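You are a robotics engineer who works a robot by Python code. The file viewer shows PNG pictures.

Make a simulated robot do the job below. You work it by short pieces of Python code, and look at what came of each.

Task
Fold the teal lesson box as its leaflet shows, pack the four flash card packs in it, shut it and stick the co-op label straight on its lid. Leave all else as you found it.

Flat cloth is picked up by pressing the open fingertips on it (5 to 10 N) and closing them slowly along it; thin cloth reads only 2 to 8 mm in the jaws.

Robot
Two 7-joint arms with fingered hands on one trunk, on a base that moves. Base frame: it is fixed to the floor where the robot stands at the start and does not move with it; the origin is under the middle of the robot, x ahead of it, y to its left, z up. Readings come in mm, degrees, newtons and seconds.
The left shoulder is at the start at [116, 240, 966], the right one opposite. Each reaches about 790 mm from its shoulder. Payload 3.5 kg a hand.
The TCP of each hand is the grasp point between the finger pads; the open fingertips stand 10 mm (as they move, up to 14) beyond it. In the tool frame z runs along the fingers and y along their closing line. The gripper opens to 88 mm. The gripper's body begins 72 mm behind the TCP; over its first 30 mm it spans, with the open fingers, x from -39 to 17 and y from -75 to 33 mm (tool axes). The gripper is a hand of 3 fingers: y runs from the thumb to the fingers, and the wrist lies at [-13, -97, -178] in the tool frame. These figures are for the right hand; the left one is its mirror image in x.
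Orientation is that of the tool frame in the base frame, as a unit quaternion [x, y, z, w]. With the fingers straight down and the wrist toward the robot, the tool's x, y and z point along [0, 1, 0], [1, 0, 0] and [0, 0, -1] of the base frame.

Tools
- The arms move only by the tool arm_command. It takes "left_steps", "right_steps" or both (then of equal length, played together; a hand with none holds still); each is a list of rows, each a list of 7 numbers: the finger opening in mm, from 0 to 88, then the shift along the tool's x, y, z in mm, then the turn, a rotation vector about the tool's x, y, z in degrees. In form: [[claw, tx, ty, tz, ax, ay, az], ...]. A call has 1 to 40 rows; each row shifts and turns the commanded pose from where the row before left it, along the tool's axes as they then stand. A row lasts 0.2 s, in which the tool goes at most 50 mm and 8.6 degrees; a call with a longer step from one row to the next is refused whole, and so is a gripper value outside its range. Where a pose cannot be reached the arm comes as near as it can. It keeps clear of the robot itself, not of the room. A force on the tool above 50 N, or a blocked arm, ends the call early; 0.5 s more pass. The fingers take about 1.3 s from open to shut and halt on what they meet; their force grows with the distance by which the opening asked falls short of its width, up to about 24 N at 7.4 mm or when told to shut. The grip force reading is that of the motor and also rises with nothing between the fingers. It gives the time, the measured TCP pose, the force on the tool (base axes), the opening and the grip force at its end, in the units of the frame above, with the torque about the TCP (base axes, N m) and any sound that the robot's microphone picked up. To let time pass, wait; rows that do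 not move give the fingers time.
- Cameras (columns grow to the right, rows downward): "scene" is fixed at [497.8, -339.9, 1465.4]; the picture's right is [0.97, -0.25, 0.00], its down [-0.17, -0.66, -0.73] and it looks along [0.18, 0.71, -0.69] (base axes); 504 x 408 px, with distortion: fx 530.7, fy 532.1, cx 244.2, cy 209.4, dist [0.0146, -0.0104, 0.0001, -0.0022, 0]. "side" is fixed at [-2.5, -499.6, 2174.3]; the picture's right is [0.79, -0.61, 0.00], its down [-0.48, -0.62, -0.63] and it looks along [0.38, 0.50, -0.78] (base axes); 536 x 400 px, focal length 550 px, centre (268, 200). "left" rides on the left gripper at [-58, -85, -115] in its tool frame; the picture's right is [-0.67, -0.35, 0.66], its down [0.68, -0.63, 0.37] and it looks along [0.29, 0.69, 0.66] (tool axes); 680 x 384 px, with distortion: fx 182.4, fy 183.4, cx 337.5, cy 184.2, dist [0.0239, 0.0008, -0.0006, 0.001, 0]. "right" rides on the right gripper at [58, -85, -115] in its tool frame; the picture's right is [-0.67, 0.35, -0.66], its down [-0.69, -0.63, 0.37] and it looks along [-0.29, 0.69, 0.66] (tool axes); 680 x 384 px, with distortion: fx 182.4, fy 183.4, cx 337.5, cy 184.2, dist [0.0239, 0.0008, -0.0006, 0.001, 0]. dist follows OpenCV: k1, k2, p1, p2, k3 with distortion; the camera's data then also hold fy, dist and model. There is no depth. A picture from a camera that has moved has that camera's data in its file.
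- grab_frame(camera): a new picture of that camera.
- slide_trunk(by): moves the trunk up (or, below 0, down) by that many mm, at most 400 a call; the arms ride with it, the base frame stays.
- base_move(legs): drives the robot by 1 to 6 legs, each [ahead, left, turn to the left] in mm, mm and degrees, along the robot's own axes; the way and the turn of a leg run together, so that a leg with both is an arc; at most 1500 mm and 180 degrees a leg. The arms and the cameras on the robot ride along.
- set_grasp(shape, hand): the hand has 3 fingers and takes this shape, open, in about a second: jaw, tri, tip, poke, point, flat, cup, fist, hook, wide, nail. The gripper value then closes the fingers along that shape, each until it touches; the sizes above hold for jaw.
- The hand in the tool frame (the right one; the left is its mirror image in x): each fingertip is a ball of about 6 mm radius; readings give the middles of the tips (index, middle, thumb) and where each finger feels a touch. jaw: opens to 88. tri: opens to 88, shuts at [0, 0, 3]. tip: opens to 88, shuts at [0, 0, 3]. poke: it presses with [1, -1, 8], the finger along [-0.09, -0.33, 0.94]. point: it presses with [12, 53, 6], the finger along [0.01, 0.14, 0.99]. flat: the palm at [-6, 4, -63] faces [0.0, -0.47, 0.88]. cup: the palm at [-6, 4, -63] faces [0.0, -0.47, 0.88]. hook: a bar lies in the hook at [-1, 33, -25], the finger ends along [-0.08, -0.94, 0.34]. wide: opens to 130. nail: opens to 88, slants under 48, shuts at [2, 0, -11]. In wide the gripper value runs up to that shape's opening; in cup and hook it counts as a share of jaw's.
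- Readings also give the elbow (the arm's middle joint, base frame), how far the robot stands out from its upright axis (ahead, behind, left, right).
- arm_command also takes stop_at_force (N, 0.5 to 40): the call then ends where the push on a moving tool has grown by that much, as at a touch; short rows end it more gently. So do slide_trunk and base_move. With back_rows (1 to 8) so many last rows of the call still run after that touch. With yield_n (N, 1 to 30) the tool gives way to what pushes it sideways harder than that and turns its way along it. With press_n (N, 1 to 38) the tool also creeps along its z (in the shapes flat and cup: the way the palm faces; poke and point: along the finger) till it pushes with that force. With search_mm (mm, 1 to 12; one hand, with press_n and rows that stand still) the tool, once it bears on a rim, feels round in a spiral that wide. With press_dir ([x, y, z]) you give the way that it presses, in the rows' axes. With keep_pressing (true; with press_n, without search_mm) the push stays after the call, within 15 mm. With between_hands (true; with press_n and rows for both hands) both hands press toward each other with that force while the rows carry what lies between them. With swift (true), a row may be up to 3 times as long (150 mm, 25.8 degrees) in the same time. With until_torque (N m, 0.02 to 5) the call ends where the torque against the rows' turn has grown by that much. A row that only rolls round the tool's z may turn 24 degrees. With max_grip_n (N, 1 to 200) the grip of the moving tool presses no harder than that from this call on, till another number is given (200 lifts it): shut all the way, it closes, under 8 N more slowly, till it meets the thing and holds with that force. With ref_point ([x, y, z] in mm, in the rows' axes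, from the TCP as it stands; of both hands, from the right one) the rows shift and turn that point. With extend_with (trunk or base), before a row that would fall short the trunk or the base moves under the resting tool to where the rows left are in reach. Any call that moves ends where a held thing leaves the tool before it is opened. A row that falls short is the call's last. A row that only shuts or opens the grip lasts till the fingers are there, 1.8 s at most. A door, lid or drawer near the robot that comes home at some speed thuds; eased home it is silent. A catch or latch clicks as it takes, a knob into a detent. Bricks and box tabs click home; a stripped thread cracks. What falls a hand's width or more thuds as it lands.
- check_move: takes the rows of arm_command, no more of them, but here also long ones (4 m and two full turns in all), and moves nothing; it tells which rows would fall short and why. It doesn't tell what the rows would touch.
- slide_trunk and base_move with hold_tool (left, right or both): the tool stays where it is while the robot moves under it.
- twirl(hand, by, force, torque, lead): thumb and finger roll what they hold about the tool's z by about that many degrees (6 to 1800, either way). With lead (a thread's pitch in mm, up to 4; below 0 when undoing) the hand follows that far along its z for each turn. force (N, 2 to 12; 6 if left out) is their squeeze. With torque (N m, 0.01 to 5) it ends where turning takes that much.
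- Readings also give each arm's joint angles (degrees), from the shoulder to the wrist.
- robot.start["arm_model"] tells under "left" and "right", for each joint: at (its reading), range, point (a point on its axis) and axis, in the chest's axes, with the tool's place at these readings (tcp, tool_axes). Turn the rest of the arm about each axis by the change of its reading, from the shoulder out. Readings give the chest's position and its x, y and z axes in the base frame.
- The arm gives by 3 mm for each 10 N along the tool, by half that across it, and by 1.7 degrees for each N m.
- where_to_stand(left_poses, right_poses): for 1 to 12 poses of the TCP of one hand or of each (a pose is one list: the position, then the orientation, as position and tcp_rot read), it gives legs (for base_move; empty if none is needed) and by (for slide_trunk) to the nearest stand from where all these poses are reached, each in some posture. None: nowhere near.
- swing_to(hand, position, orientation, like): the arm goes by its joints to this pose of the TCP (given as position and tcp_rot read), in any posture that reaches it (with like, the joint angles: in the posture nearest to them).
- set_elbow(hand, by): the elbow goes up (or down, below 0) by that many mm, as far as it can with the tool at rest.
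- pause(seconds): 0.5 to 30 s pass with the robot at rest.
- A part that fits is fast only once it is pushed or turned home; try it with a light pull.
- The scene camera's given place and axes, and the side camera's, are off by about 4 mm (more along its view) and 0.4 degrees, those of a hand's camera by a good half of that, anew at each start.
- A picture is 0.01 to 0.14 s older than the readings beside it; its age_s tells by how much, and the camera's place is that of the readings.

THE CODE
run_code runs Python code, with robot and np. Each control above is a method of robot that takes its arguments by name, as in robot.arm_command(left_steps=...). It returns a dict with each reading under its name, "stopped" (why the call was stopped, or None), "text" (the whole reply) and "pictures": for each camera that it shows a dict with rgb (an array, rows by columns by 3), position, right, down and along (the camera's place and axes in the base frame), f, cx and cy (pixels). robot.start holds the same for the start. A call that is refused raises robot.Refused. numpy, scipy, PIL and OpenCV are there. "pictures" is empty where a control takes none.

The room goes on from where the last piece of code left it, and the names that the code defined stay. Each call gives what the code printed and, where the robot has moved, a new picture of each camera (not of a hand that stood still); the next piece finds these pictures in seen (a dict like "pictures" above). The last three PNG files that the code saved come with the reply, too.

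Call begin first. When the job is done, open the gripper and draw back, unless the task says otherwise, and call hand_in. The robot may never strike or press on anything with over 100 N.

Request:
begin()

```text
The code runs in /workdir/runs/start0.
time_s: 0.0
left_position: [406.8, 411.6, 1057.5]
left_tcp_rot: [0.708, 0.707, -0.001, -0.001]
left_force: [-0.4, 0.1, 0.3]
left_moment: [0.0, 0.01, 0.01]
left_gripper_width: 87.6
left_grasp_force: 0.1
left_shape: jaw
left_fingertips: [[-5.7, 49.3, 2.3], [8.9, 49.9, 3.7], [-0.5, -49.6, 1.6]]
left_joint angles: [-7.9, 97.6, 82.4, 111.8, 146.7, -128.4, 75.5]
left_elbow: [140.5, 530.6, 1031.1]
right_position: [491.5, 15.9, 1036.1]
right_tcp_rot: [0.708, 0.706, 0.001, -0.001]
right_force: [-0.5, 0.5, 0.4]
right_moment: [-0.02, 0.0, -0.01]
right_gripper_width: 87.6
right_grasp_force: 0.2
right_shape: jaw
right_fingertips: [[4.7, 48.4, 1.4], [-9.0, 50.0, 2.4], [0.5, -49.8, 0.7]]
right_joint angles: [168.5, 47.0, -105.3, 104.2, -97.7, 85.8, -119.6]
right_elbow: [303.9, -269.1, 1250.6]
trunk travel left (down, up): [-75.0, 380.0]
robot x, y, heading: [1.3, 0.1, 0.2]
stands out: [556.0, 244.0, 602.0, 326.0]
chest position: [85.1, 0.3, 978.8]
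chest axes: [[0.9284, -0.0006, -0.3716], [0.0, 1.0, -0.0016], [0.3716, 0.0015, 0.9284]]
at 0 s; pictures: scene, right, left, side
```

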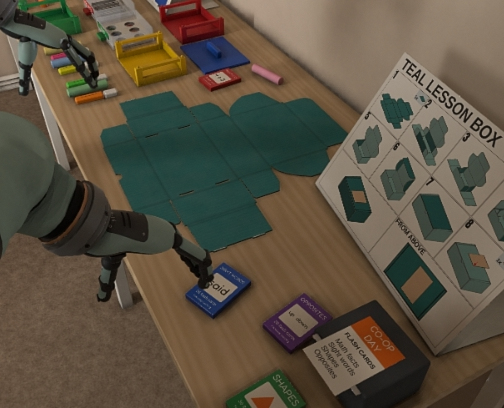

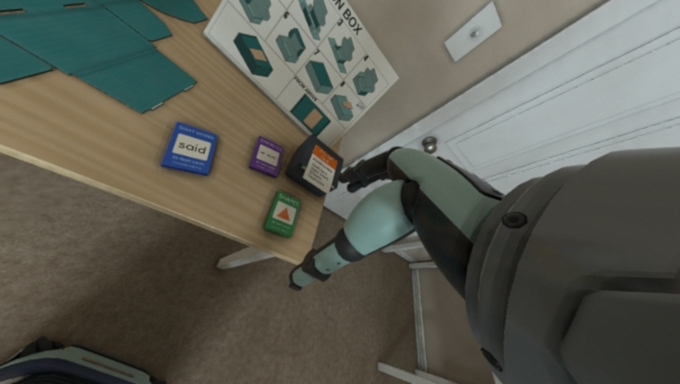

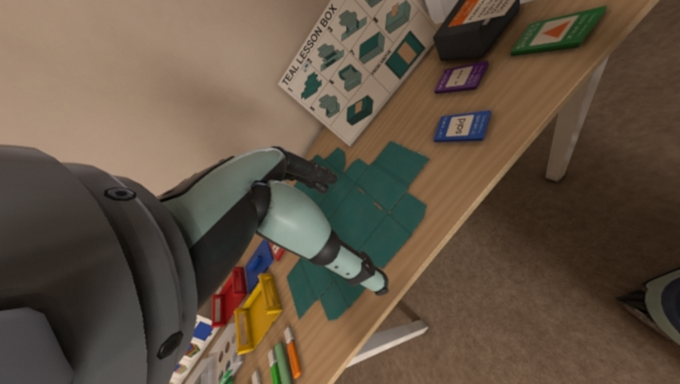

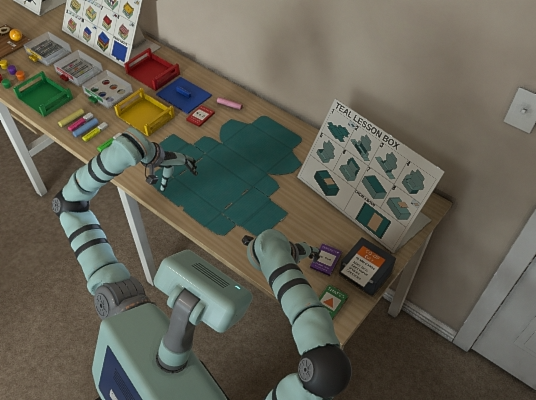

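```python
import numpy as np, cv2, json
from PIL import Image
S=robot.start
print(S.keys())
P=S['pictures']
for k,v in P.items():
    print(k,{a:(b if a!='rgb' else b.shape) for a,b in v.items()})
def up(img,box=None,s=3,name='a.png'):
    im=Image.fromarray(img)
    if box: im=im.crop(box)
    im=im.resize((int(im.width*s),int(im.height*s)),Image.LANCZOS)
    im.save(name)
up(P['scene']['rgb'],(300,40,504,370),4,'a.png')
up(P['side']['rgb'],(280,90,460,260),6,'b.png')
up(P['scene']['rgb'],(80,60,360,280),4.5,'c.png')
print(json.dumps(S['arm_model'],default=str))
```

```text
dict_keys(['stopped', 'text', 'time_s', 'left_position', 'left_tcp_rot', 'left_force', 'left_moment', 'left_gripper_width', 'left_grasp_force', 'left_shape', 'left_fingertips', 'left_joint angles', 'left_elbow', 'right_position', 'right_tcp_rot', 'right_force', 'right_moment', 'right_gripper_width', 'right_grasp_force', 'right_shape', 'right_fingertips', 'right_joint angles', 'right_elbow', 'trunk travel left (down, up)', 'robot x, y, heading', 'stands out', 'chest position', 'chest axes', 'pictures', 'arm_model'])
scene {'position': array([ 497.8, -339.9, 1465.4]), 'right': array([ 0.9687, -0.2482,  0.    ]), 'down': array([-0.1702, -0.6643, -0.7279]), 'along': array([ 0.1807,  0.7051, -0.6857]), 'f': 530.7, 'cx': 244.2, 'cy': 209.4, 'fy': 532.1, 'dist': array([ 0.0146, -0.0104,  0.0001, -0.0022,  0.    ]), 'model': 'radial', 'age_s': 0.038, 'rgb': (408, 504, 3)}
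right {'position': array([ 407.6,   74.1, 1150.5]), 'right': array([ 0.346 , -0.6717,  0.6551]), 'down': array([-0.6314, -0.6832, -0.3669]), 'along': array([ 0.6939, -0.2867, -0.6605]), 'f': 182.4, 'cx': 337.5, 'cy': 184.2, 'fy': 183.4, 'dist': array([ 0.0239,  0.0008, -0.0006,  0.001 ,  0.    ]), 'model': 'radial', 'age_s': 0.036, 'rgb': (384, 680, 3)}
left {'position': array([ 320.1,  354.1, 1172. ]), 'right': array([-0.3489, -0.6704, -0.6549]), 'down': array([-0.63  ,  0.6851, -0.3657]), 'along': array([ 0.6938,  0.2849, -0.6614]), 'f': 182.4, 'cx': 337.5, 'cy': 184.2, 'fy': 183.4, 'dist': array([ 0.0239,  0.0008, -0.0006,  0.001 ,  0.    ]), 'model': 'radial', 'age_s': 0.05, 'rgb': (384, 680, 3)}
side {'position': array([  -2.5, -499.6, 2174.3]), 'right': array([ 0.7919, -0.6106,  0.    ]), 'down': array([-0.4757, -0.6169, -0.627 ]), 'along': array([ 0.3829,  0.4965, -0.779 ]), 'f': 549.5, 'cx': 268.0, 'cy': 200.0, 'age_s': 0.029, 'rgb': (400, 536, 3)}
{"left": {"at": [-7.91, 97.61, 82.37, 111.75, 146.73, -128.45, 75.47], "range": [[-66.0, 170.0], [-23.0, 147.0], [-147.0, 147.0], [2.0, 144.0], [-164.0, 164.0], [-164.0, 164.0], [-172.0, 172.0]], "point": [[35.8, 171.5, 0.4], [33.1, 238.8, 0.7], [30.9, 328.3, 12.9], [33.4, 533.5, 69.1], [58.7, 514.6, 159.7], [107.8, 420.8, 322.7], [155.0, 420.9, 294.4]], "axis": [[0.0017, -0.9549, -0.2969], [0.991, 0.0414, -0.1276], [0.024, -0.9905, -0.1354], [0.9647, 0.0585, -0.2569], [-0.2526, 0.4826, -0.8386], [-0.8604, -0.216, -0.4616], [-0.8572, -0.0015, 0.515]], "slides": [false, false, false, false, false, false, false], "tcp": [264.3, 408.5, 194.1], "tool_axes": [[0.0, 1.0, 0.0029], [0.9272, -0.001, 0.3747], [0.3747, 0.0027, -0.9272]]}, "right": {"at": [168.48, 47.03, -105.35, 104.16, -97.7, 85.84, -119.65], "range": [[-66.0, 170.0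], [-23.0, 147.0], [-147.0, 147.0], [2.0, 144.0], [-164.0, 164.0], [-164.0, 164.0], [-172.0, 172.0]], "point": [[36.1, -174.5, -0.1], [39.9, -230.3, 37.5], [55.2, -250.7, 124.2], [101.2, -271.6, 330.8], [136.1, -184.5, 351.0], [194.7, 0.1, 334.5], [241.9, 0.2, 306.2]], "axis": [[-0.0006, -0.9558, 0.2941], [0.9806, -0.0582, -0.1871], [0.1696, -0.2256, 0.9594], [-0.9197, 0.3135, 0.2363], [0.3018, 0.9496, -0.0851], [0.0421, 0.4326, -0.9006], [0.8576, 0.0021, -0.5143]], "slides": [false, false, false, false, false, false, false], "tcp": [351.3, 13.3, 206.1], "tool_axes": [[0.0004, 1.0, 0.0047], [0.9268, -0.0022, 0.3754], [0.3754, 0.0043, -0.9268]]}}
at 0 s; pictures: a.png, b.png, c.png
```

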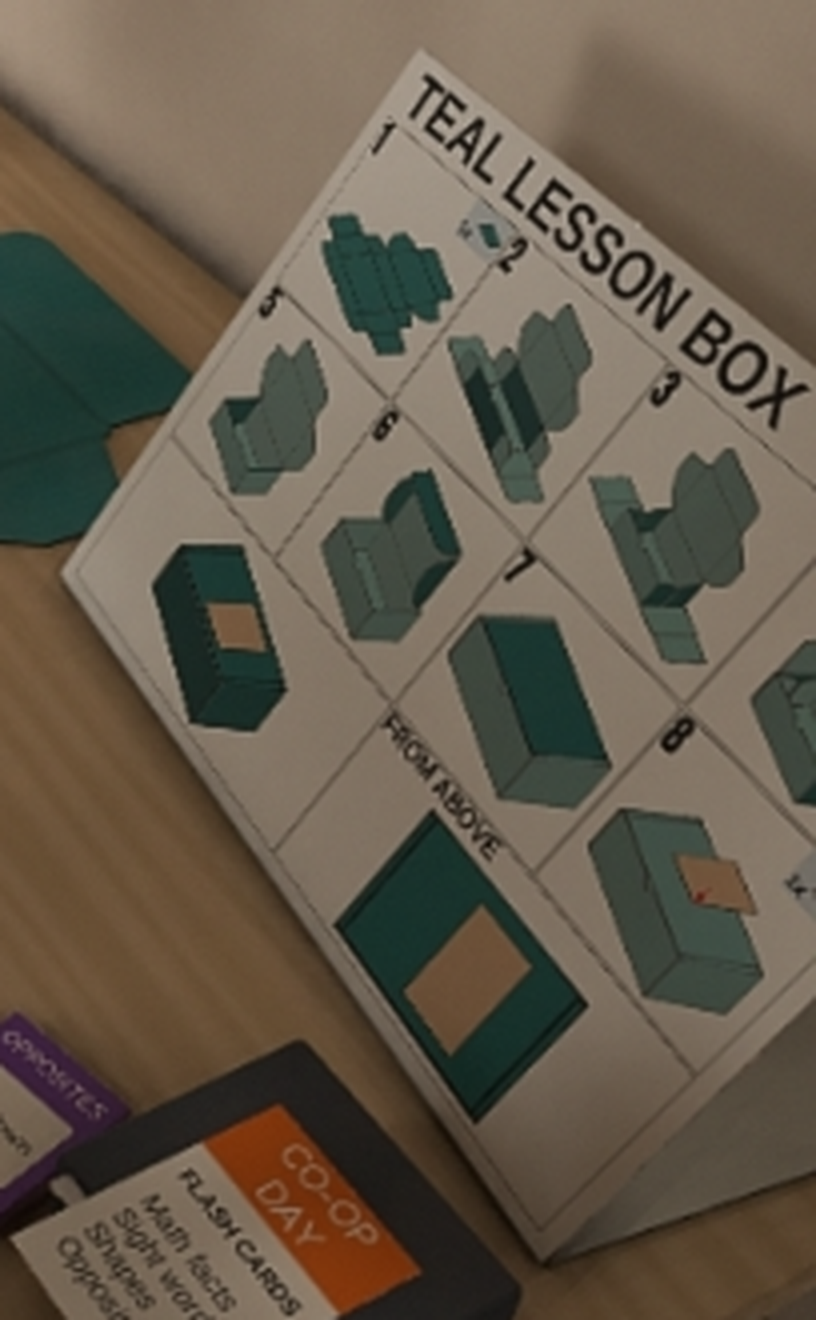

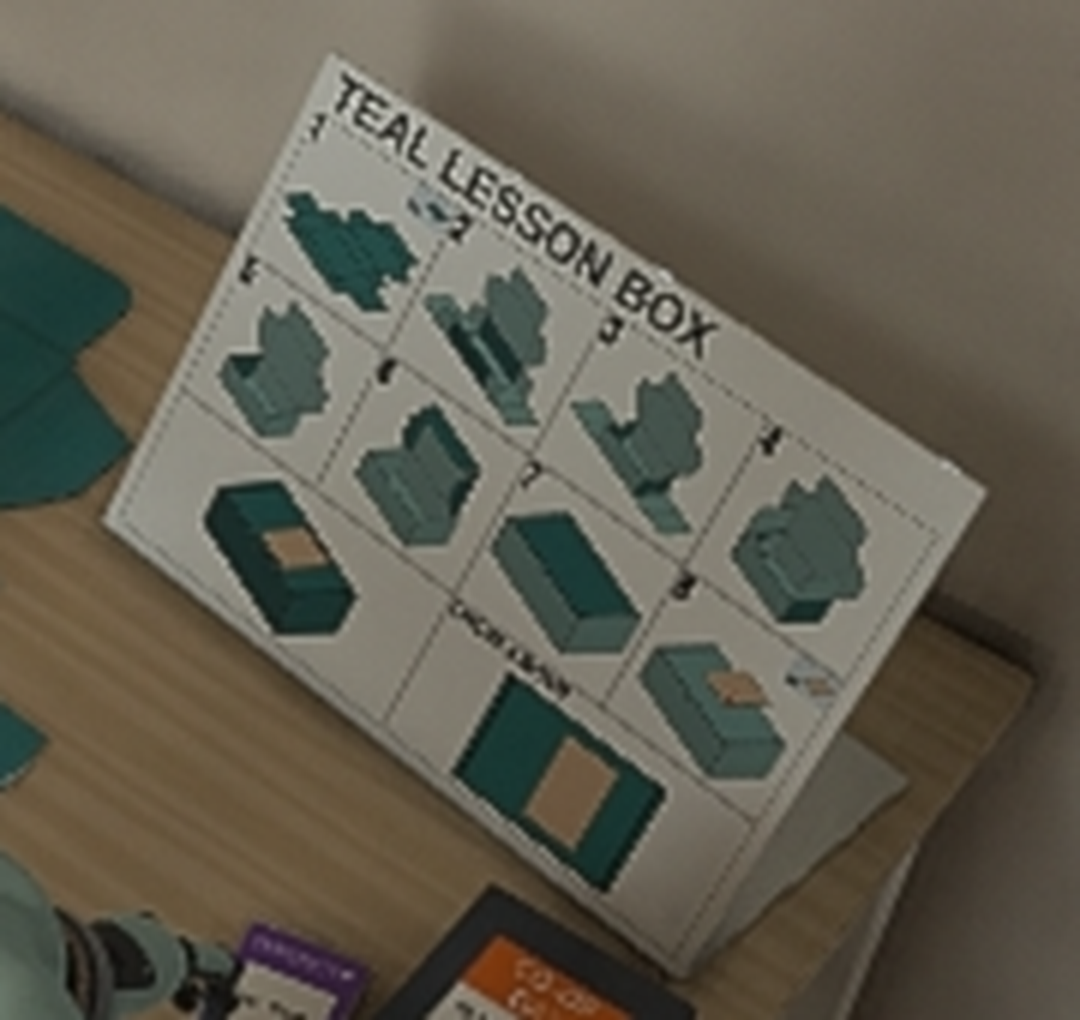

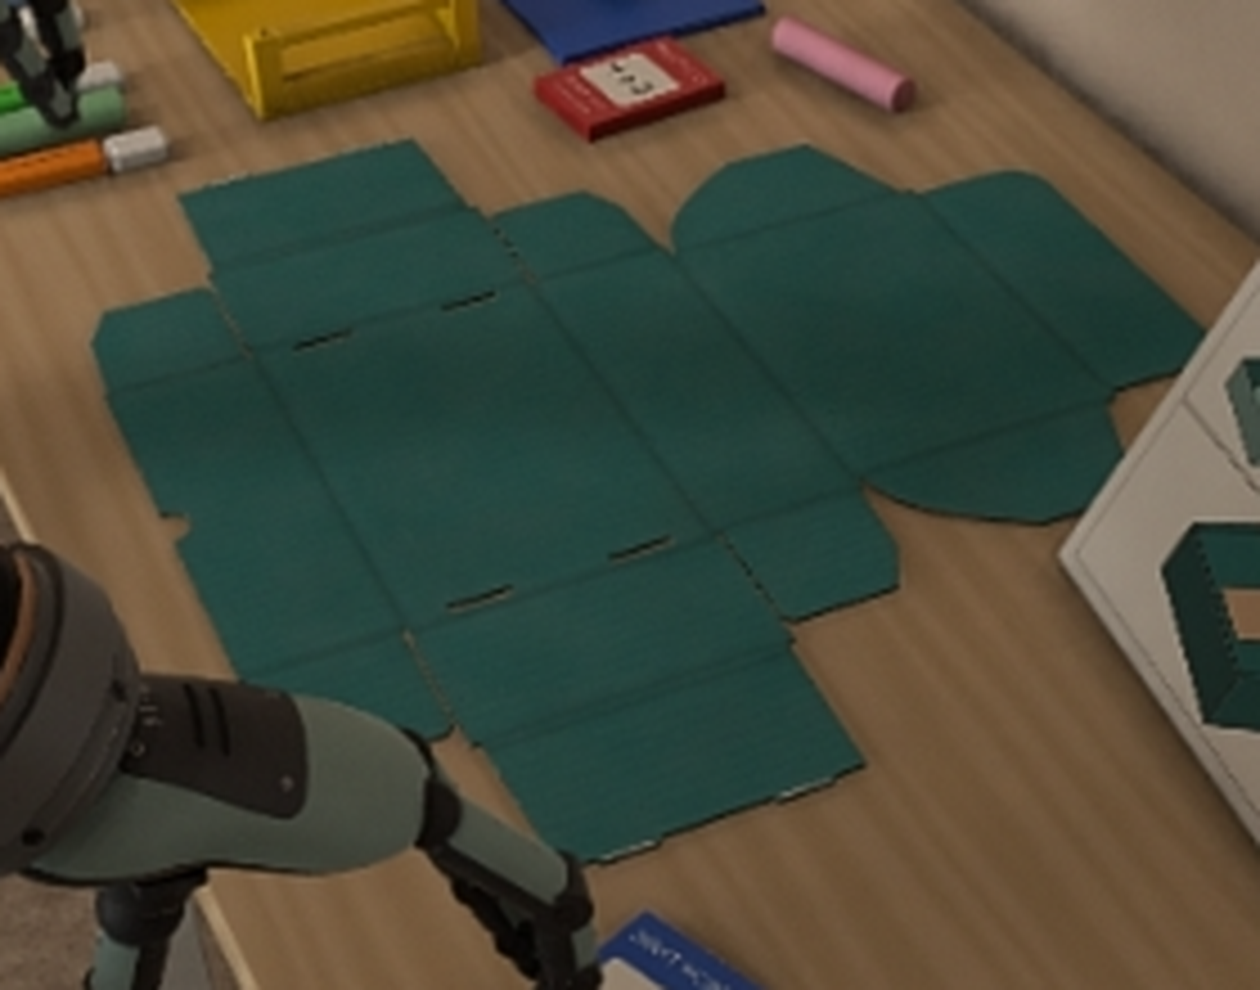

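```python
from scipy.spatial.transform import Rotation as Rot
def K_(c): return np.array([[c['f'],0,c['cx']],[0,c.get('fy',c['f']),c['cy']],[0,0,1.]])
def D_(c): return np.array(c.get('dist',np.zeros(5)),float)
def Rc(c): return np.array([c['right'],c['down'],c['along']],float)
def proj(c,pts):
    pts=np.atleast_2d(np.array(pts,float))
    q=(pts-c['position'])@Rc(c).T
    z=np.where(q[:,2]>1e-3,q[:,2],np.nan)
    x=q[:,0]/z;y=q[:,1]/z
    k1,k2,p1,p2,k3=D_(c); r2=x*x+y*y
    rad=1+k1*r2+k2*r2**2+k3*r2**3
    xd=x*rad+2*p1*x*y+p2*(r2+2*x*x); yd=y*rad+p1*(r2+2*y*y)+2*p2*x*y
    K=K_(c)
    return np.stack([K[0,0]*xd+K[0,2],K[1,1]*yd+K[1,2]],1)
def ray(c,uv):
    p=cv2.undistortPointsIter(np.array(uv,float).reshape(1,1,2),K_(c),D_(c),None,None,(3,50,1e-9)).ravel() if hasattr(cv2,'undistortPointsIter') else cv2.undistortPoints(np.array(uv,float).reshape(1,1,2),K_(c),D_(c)).ravel()
    d=Rc(c).T@np.array([p[0],p[1],1]); return d/np.linalg.norm(d)
def onz(c,uv,z):
    d=ray(c,uv); return c['position']+d*(z-c['position'][2])/d[2]
def tri(obs):
    A=np.zeros((3,3));b=np.zeros(3)
    for c,uv in obs:
        d=ray(c,uv);M=np.eye(3)-np.outer(d,d);A+=M;b+=M@c['position']
    p=np.linalg.solve(A,b)
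    return p,[round(float(np.linalg.norm(np.cross(p-c['position'],ray(c,uv)))),1) for c,uv in obs]
def ortho(c,z,x0,x1,y0,y1,s=1.5,grid=50,gain=1.0):
    # picture up = +x, picture left = +y
    W=int((y1-y0)*s);H=int((x1-x0)*s)
    yy=y1-(np.arange(W)+.5)/s; xx=x1-(np.arange(H)+.5)/s
    Y,X=np.meshgrid(yy,xx)
    uv=proj(c,np.stack([X.ravel(),Y.ravel(),np.full(X.size,z)],1)).reshape(H,W,2).astype(np.float32)
    uv=np.nan_to_num(uv,nan=-1)
    im=cv2.remap(c['rgb'],uv[...,0],uv[...,1],cv2.INTER_CUBIC)
    im=np.clip(im*gain,0,255).astype(np.uint8).copy()
    if grid:
        for x in np.arange(np.ceil(x0/grid)*grid,x1,grid):
            r=int((x1-x)*s); cv2.line(im,(0,r),(12,r),(255,255,0),1); cv2.putText(im,str(int(x)),(14,r+4),0,0.4,(255,255,0),1)
            for y in np.arange(np.ceil(y0/grid)*grid,y1,grid):
                cc=int((y1-y)*s); cv2.drawMarker(im,(cc,r),(255,255,0),cv2.MARKER_CROSS,5,1)
        for y in np.arange(np.ceil(y0/grid)*grid,y1,grid):
            cc=int((y1-y)*s); cv2.putText(im,str(int(y)),(cc-12,12),0,0.4,(255,255,0),1)
    return im
def save(im,name): Image.fromarray(im).save(name)
np.set_printoptions(precision=1,suppress=True)
sc,sd=P['scene'],P['side']
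print(tri([(sc,(271.7,230.3)),(sd,(287.3,213.2)),(P['right'],(197,82)),(P['left'],(390,141))]))
print(tri([(sc,(316,183.5)),(sd,(297.5,177))]))
print(tri([(sc,(436,355)),(sd,(393.3,253))]))
print(tri([(sc,(405,52.5)),(sd,(335.2,99))]))
```

```text
(array([716.1, 316.6, 763.2]), [2.6, 8.7, 6.1, 1.6])
(array([843.4, 427.1, 753.3]), [4.6, 4.6])
(array([891.6,  14.5, 734.7]), [6.0, 6.0])
(array([ 981.6,  426.1, 1027. ]), [2.9, 2.9])
at 0 s; pictures: none, as the robot has not moved
```

```python
ZT=752
save(ortho(sc,ZT,400,1100,-150,1000,1.1,gain=1.5),'a.png')
save(ortho(sd,ZT,400,1100,-150,1000,1.1,gain=1.5),'b.png')
save(ortho(P['right'],ZT,400,1100,-150,1000,1.1,gain=1.3),'c.png')
```

```text
at 0 s; pictures: a.png, b.png, c.png
```

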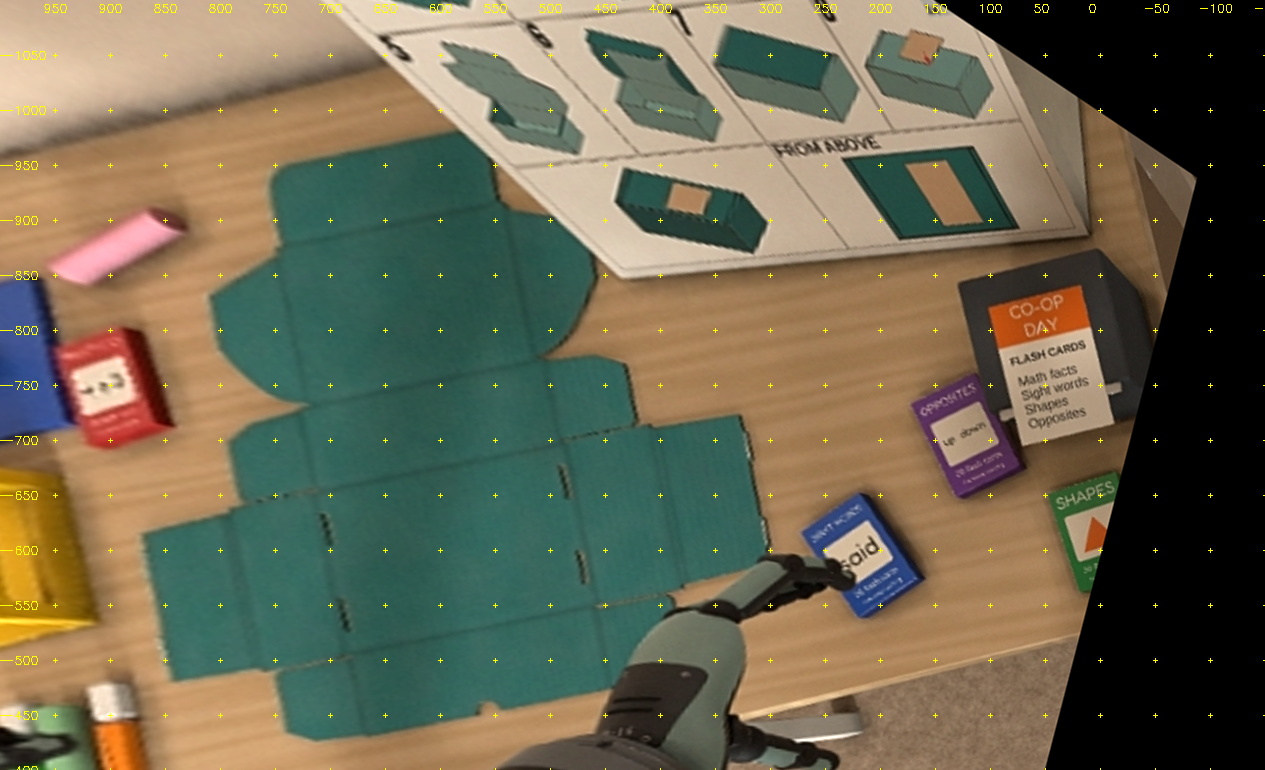

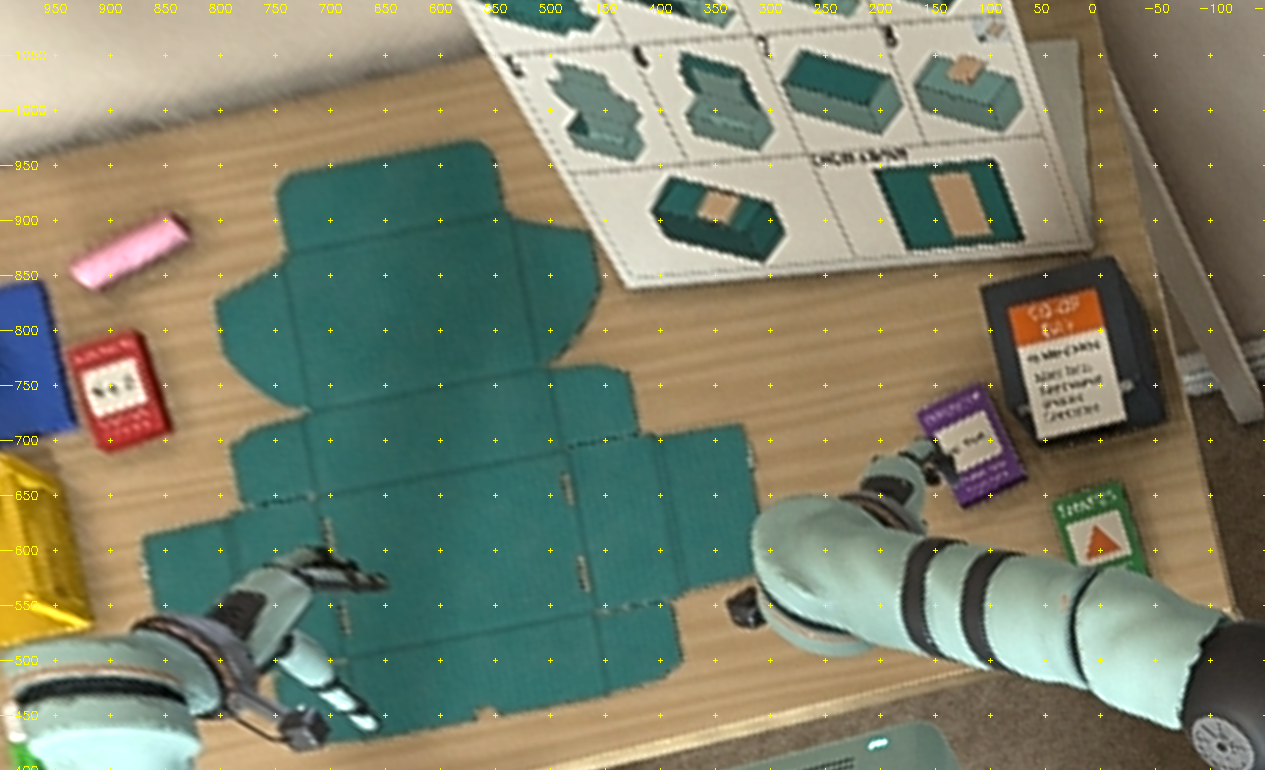

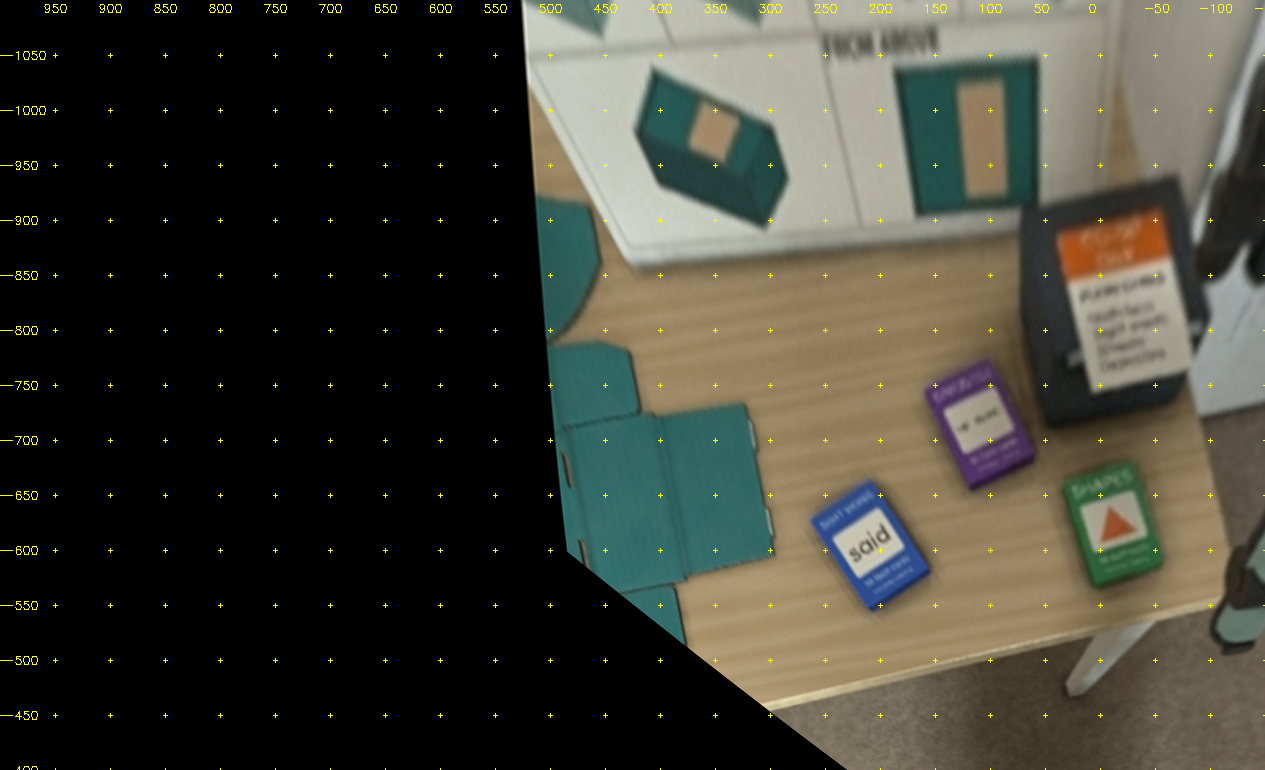

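```python
print('leg foot',onz(sd,(152,284),0),onz(sc,(125,307),0),onz(P['left'],(427,327),0))
print('leg foot R',onz(P['right'],(218,266),0),onz(P['left'],(552,180),0))
for uv in [(45,338),(150,378),(0,360),(95,350)]:
    print(uv,onz(P['right'],uv,100),onz(P['right'],uv,200))
for uv in [(617,300),(660,275),(680,345)]:
    print(uv,onz(P['left'],uv,100),onz(P['left'],uv,200))
up(P['side']['rgb'],(0,0,536,400),2.4,'a.png')
up(P['right']['rgb'],None,2,'b.png')
up(P['left']['rgb'],None,2,'c.png')
```

```text
leg foot [352.9 820.4   0. ] [377.2 803.7   0. ] [362.2 808.1   0. ]
leg foot R [584.6 -67.1   0. ] [581.  -57.8   0. ]
(45, 338) [233.3 174.6 100. ] [249.9 165.  200. ]
(150, 378) [ 229.5 -124.2  100. ] [ 246.5 -105.3  200. ]
(0, 360) [183.  200.5 100. ] [204.4 188.5 200. ]
(95, 350) [242.2  59.3 100. ] [258.   60.7 200. ]
(617, 300) [212.8 194.3 100. ] [222.9 209.2 200. ]
(660, 275) [225.7  74.1 100. ] [234.5 100.2 200. ]
(680, 345) [109.9 193.1 100. ] [129.5 208.1 200. ]
at 0 s; pictures: a.png, b.png, c.png
```

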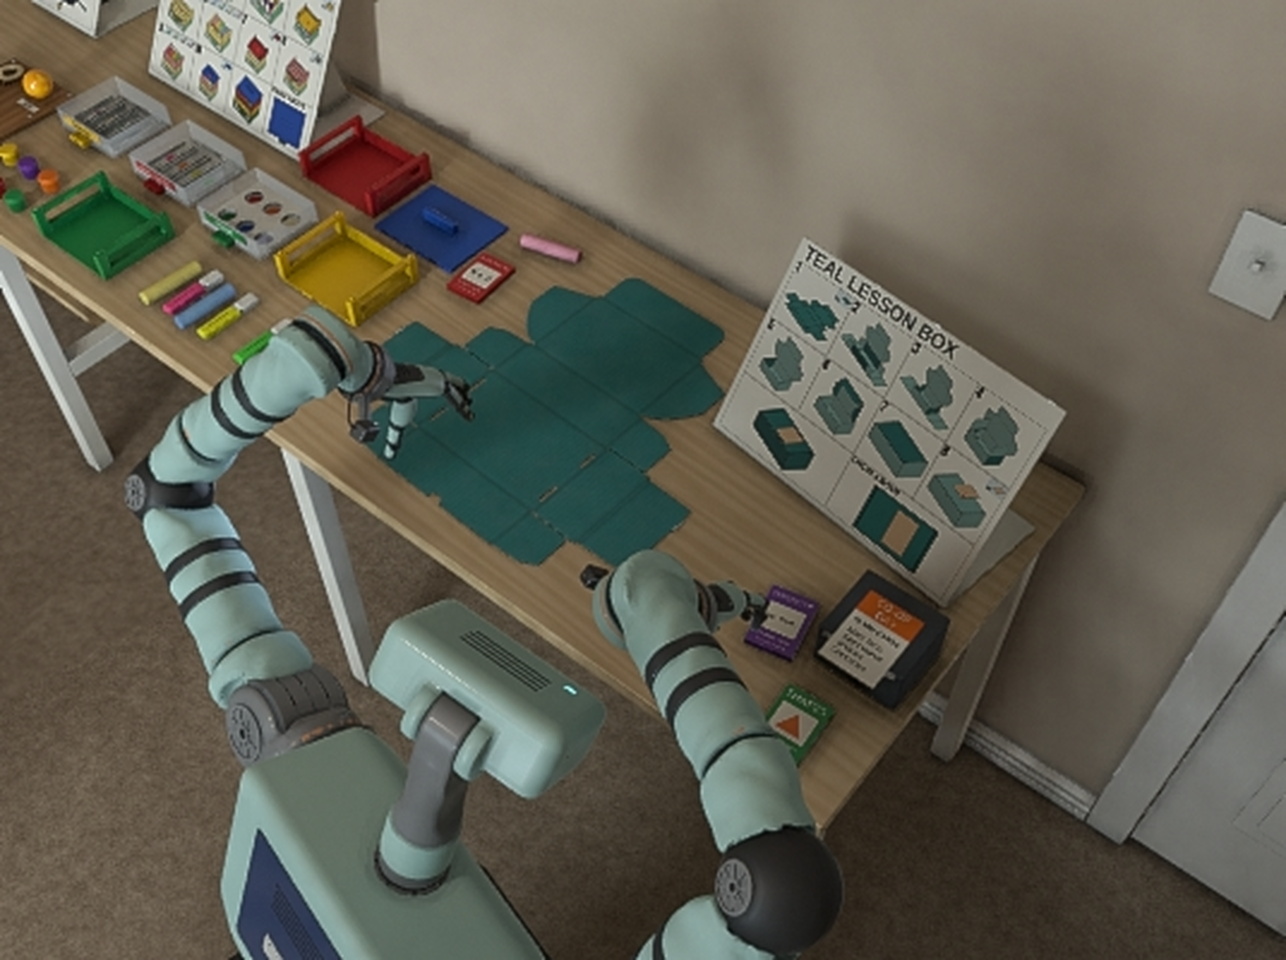

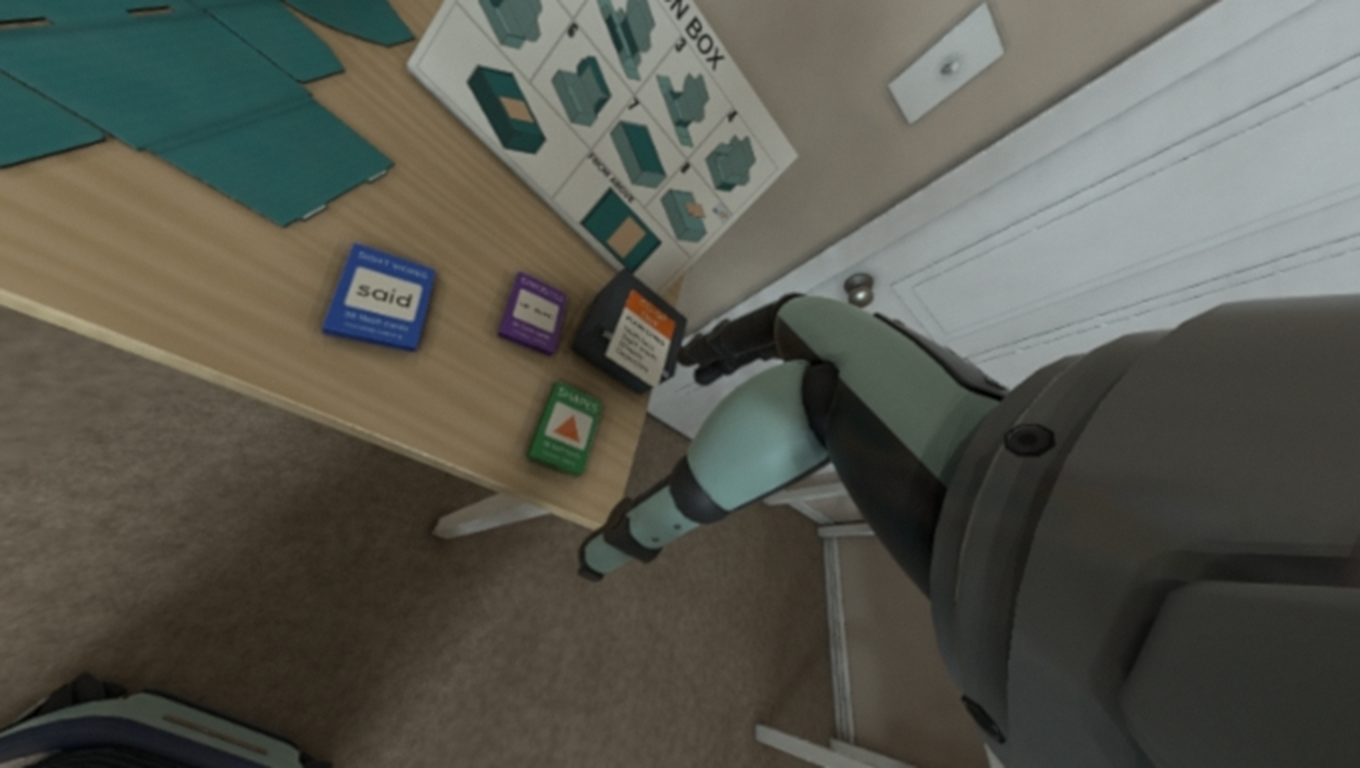

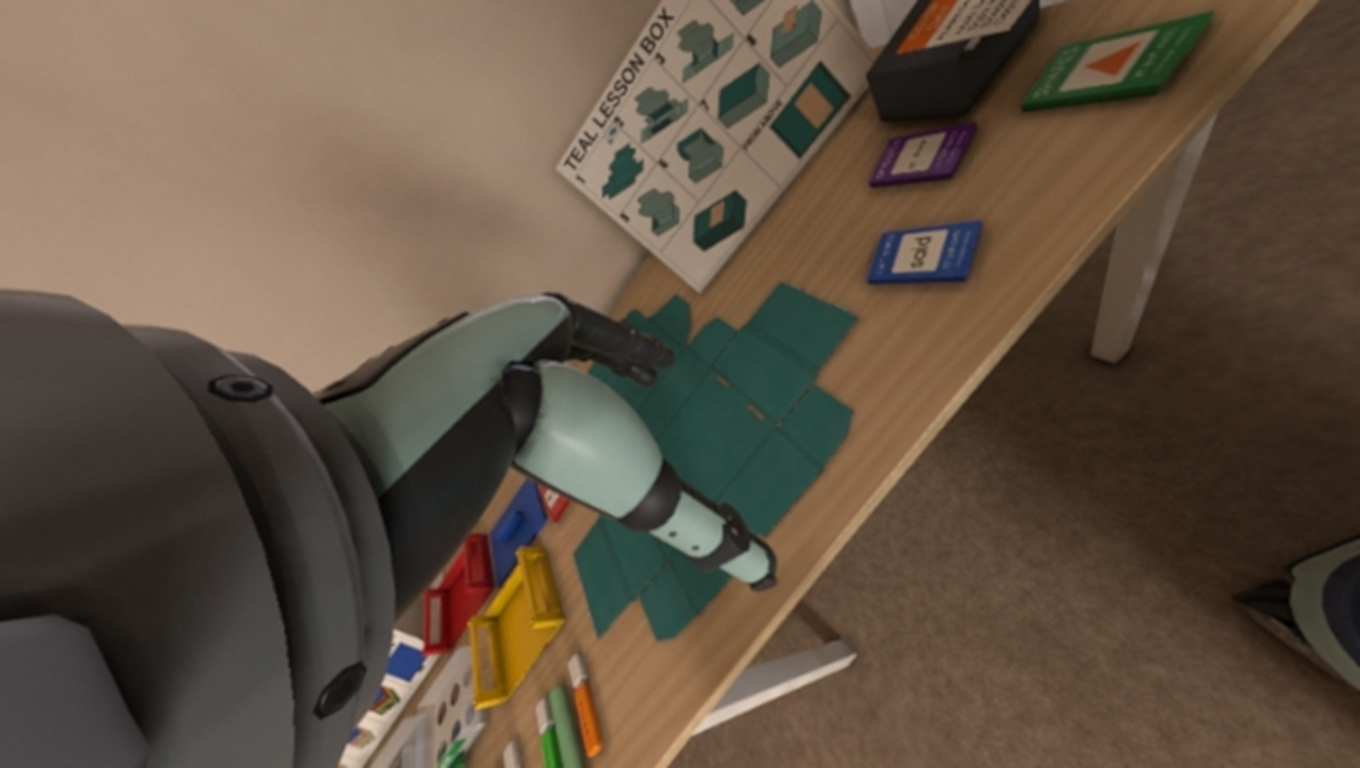

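```python
def plane_view(c,O,ex,ey,w,h,s=2,gain=1.0):
    W=int(w*s);H=int(h*s)
    a,b=np.meshgrid((np.arange(W)+.5)/s,(np.arange(H)+.5)/s)
    pts=np.array(O)+a.reshape(-1,1)*np.array(ex)+b.reshape(-1,1)*np.array(ey)
    uv=np.nan_to_num(proj(c,pts),nan=-1).reshape(H,W,2).astype(np.float32)
    im=cv2.remap(c['rgb'],uv[...,0],uv[...,1],cv2.INTER_CUBIC)
    return np.clip(im*float(gain),0,255).astype(np.uint8)
BL=onz(sc,(316,183.5),757);BR=onz(sc,(436,355),757);TL=np.array([981.6,426.1,1027.])
ex=(BR-BL);wl=np.linalg.norm(ex);ex/=wl
ey=BL-TL;print(ey@ex);ey-=ex*(ey@ex);hl=np.linalg.norm(ey);ey/=hl
print(BL,BR,wl,hl,ex,ey)
LO=BL-ey*hl-10*ex-10*ey
save(plane_view(sc,LO,ex,ey,wl+20,hl+20,3,1.6),'a.png')
save(plane_view(sd,LO,ex,ey,wl+20,hl+20,3,1.6),'b.png')
Lex,Ley=ex,ey
```

```text
-13.310863873235567
[846.6 426.9 757. ] [885.7   7.5 757. ] 421.2251690395338 301.5968238617997 [ 0.1 -1.   0. ] [-0.4 -0.  -0.9]
at 0 s; pictures: a.png, b.png
```

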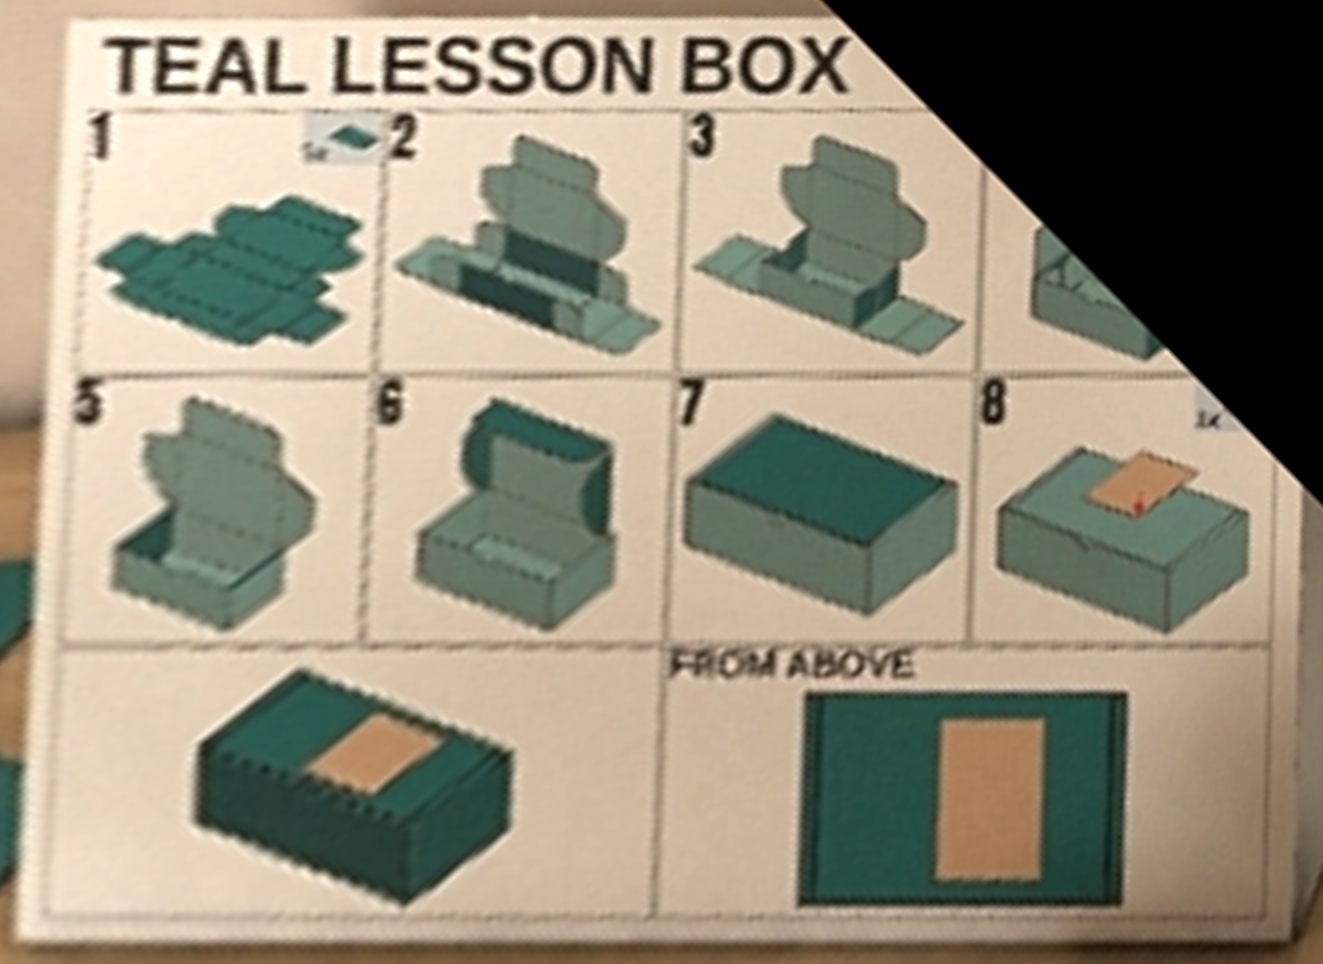

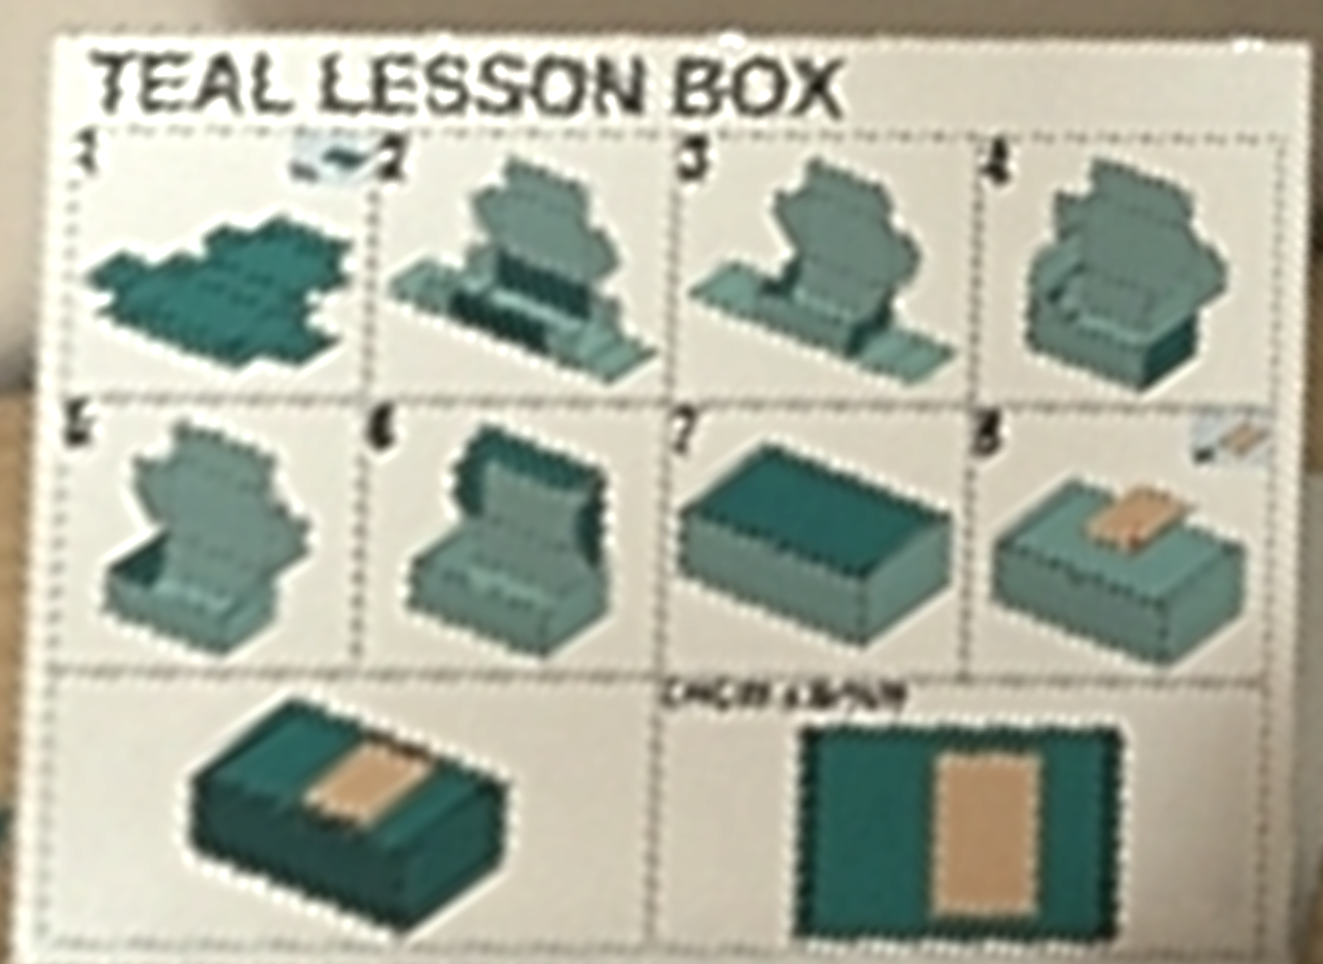

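```python
AM=S['arm_model']
def unit(v): v=np.array(v,float); return v/np.linalg.norm(v)
def fk_chest(h,q):
    m=AM[h]; R=np.eye(3); t=np.zeros(3); pts=[];axs=[]
    for i in range(7):
        a=unit(m['axis'][i]);p=np.array(m['point'][i])
        pts.append(R@p+t);axs.append(R@a)
        Ri=Rot.from_rotvec(a*np.radians(q[i]-m['at'][i])).as_matrix()
        t=t+R@(p-Ri@p); R=R@Ri
    Rt=Rot.from_matrix(np.array(m['tool_axes']).T).as_matrix()
    return R@np.array(m['tcp'])+t, R@Rt, np.array(pts), np.array(axs)
ST={'r':S}
def chest(r=None):
    r=r or ST['r']; return np.array(r['chest position']),np.array(r['chest axes']).T
def fk(h,q,ch=None):
    cp,cR=ch or chest(); p,R,pts,ax=fk_chest(h,q)
    return cp+cR@p,cR@R,cp+pts@cR.T,ax@cR.T
for h in ['left','right']:
    p,R,pts,ax=fk(h,S[h+'_joint angles']);print(p,S[h+'_position'],pts)
    print('zero',fk_chest(h,np.zeros(7)))
TH=np.radians(12.0)
def Rz(a): return Rot.from_euler('z',a,degrees=True).as_matrix()
def Rx(a): return Rot.from_euler('x',a,degrees=True).as_matrix()
def Ry(a): return Rot.from_euler('y',a,degrees=True).as_matrix()
r=robot.slide_trunk(by=120)
print(r['text'])
```

```text
[ 402.6  408.7 1060.3] [406.8, 411.6, 1057.5] [[ 118.5  171.8  965.6]
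 [ 116.1  239.1  966.8]
 [ 118.6  328.6  978.8]
 [ 141.8  533.9 1029.6]
 [ 198.9  515.  1104.4]
 [ 304.9  421.3 1237.7]
 [ 338.2  421.4 1193.9]]
zero (array([   9.1,  227.4, -787. ]), array([[-0. ,  0.8, -0.6],
       [ 1. ,  0. ,  0. ],
       [ 0. , -0.6, -0.8]]), array([[  35.8,  171.5,    0.4],
       [  35.8,  238.9,    0.5],
       [  36.2,  239. ,  -89.8],
       [  65.8,  239.3, -300.5],
       [  37.3,  239.4, -392.1],
       [  38. ,  239.7, -586.5],
       [  38.2,  239.9, -641.5]]), array([[ 0. , -1. , -0.3],
       [ 1. ,  0. ,  0. ],
       [-0. , -0. ,  1. ],
       [ 0. , -1. , -0. ],
       [-0. , -0. ,  1. ],
       [-0. , -0.9,  0.5],
       [-0. , -0. ,  1. ]]))
[ 487.4   14.2 1039.6] [491.5, 15.9, 1036.1] [[ 118.6 -174.2  965.6]
 [ 136.1 -230.   999.2]
 [ 182.5 -250.2 1074. ]
 [ 301.9 -270.7 1248.8]
 [ 341.7 -183.5 1254.4]
 [ 389.7    1.1 1217. ]
 [ 423.     1.2 1173.2]]
zero (array([   9.6, -228. , -787.6]), array([[-0. ,  0.8, -0.6],
       [ 1. ,  0. ,  0. ],
       [ 0. , -0.6, -0.8]]), array([[  36.1, -174.5,   -0.1],
       [  36.2, -241.9,   -0.2],
       [  36.6, -241.8,  -90.6],
       [  66.3, -241.4, -301.2],
       [  37.7, -241.3, -392.8],
       [  38.4, -241. , -587.2],
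       [  38.7, -240.9, -642.2]]), array([[-0. , -1. ,  0.3],
       [-1. , -0. , -0. ],
       [ 0. ,  0. , -1. ],
       [ 0. , -1. , -0. ],
       [ 0. ,  0. , -1. ],
       [ 0. , -0.9, -0.5],
       [ 0. ,  0. , -1. ]]))
time_s: 2.0
left_position: [407.4, 412.0, 1175.0]
left_tcp_rot: [0.707, 0.707, -0.001, -0.001]
left_force: [-0.1, 0.6, 0.9]
left_moment: [0.0, -0.04, 0.0]
left_gripper_width: 87.6
left_grasp_force: 0.0
left_shape: jaw
left_fingertips: [[-5.7, 49.3, 2.3], [8.9, 49.9, 3.7], [-0.5, -49.6, 1.6]]
left_joint angles: [-2.4, 102.6, 52.3, 108.2, 133.6, -108.4, 62.2]
left_elbow: [93.2, 533.0, 1193.5]
right_position: [491.6, 15.9, 1155.2]
right_tcp_rot: [0.708, 0.706, 0.001, -0.001]
right_force: [-0.3, 0.8, 0.0]
right_moment: [-0.02, 0.02, 0.0]
right_gripper_width: 87.7
right_grasp_force: 0.0
right_shape: jaw
right_fingertips: [[4.7, 48.4, 1.4], [-9.0, 50.0, 2.4], [0.5, -49.8, 0.7]]
right_joint angles: [145.4, 43.3, -100.0, 96.9, -105.1, 84.9, -122.6]
right_elbow: [284.5, -265.8, 1362.4]
trunk travel left (down, up): [-195.0, 260.0]
robot x, y, heading: [1.2, 0.1, 0.2]
stands out: [557.0, 230.0, 599.0, 324.0]
chest position: [27.3, 2.2, 1118.2]
chest axes: [[0.9838, -0.0003, -0.179], [0.0, 1.0, -0.0017], [0.179, 0.0016, 0.9838]]
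at 2 s; pictures: scene, right, left, side
```

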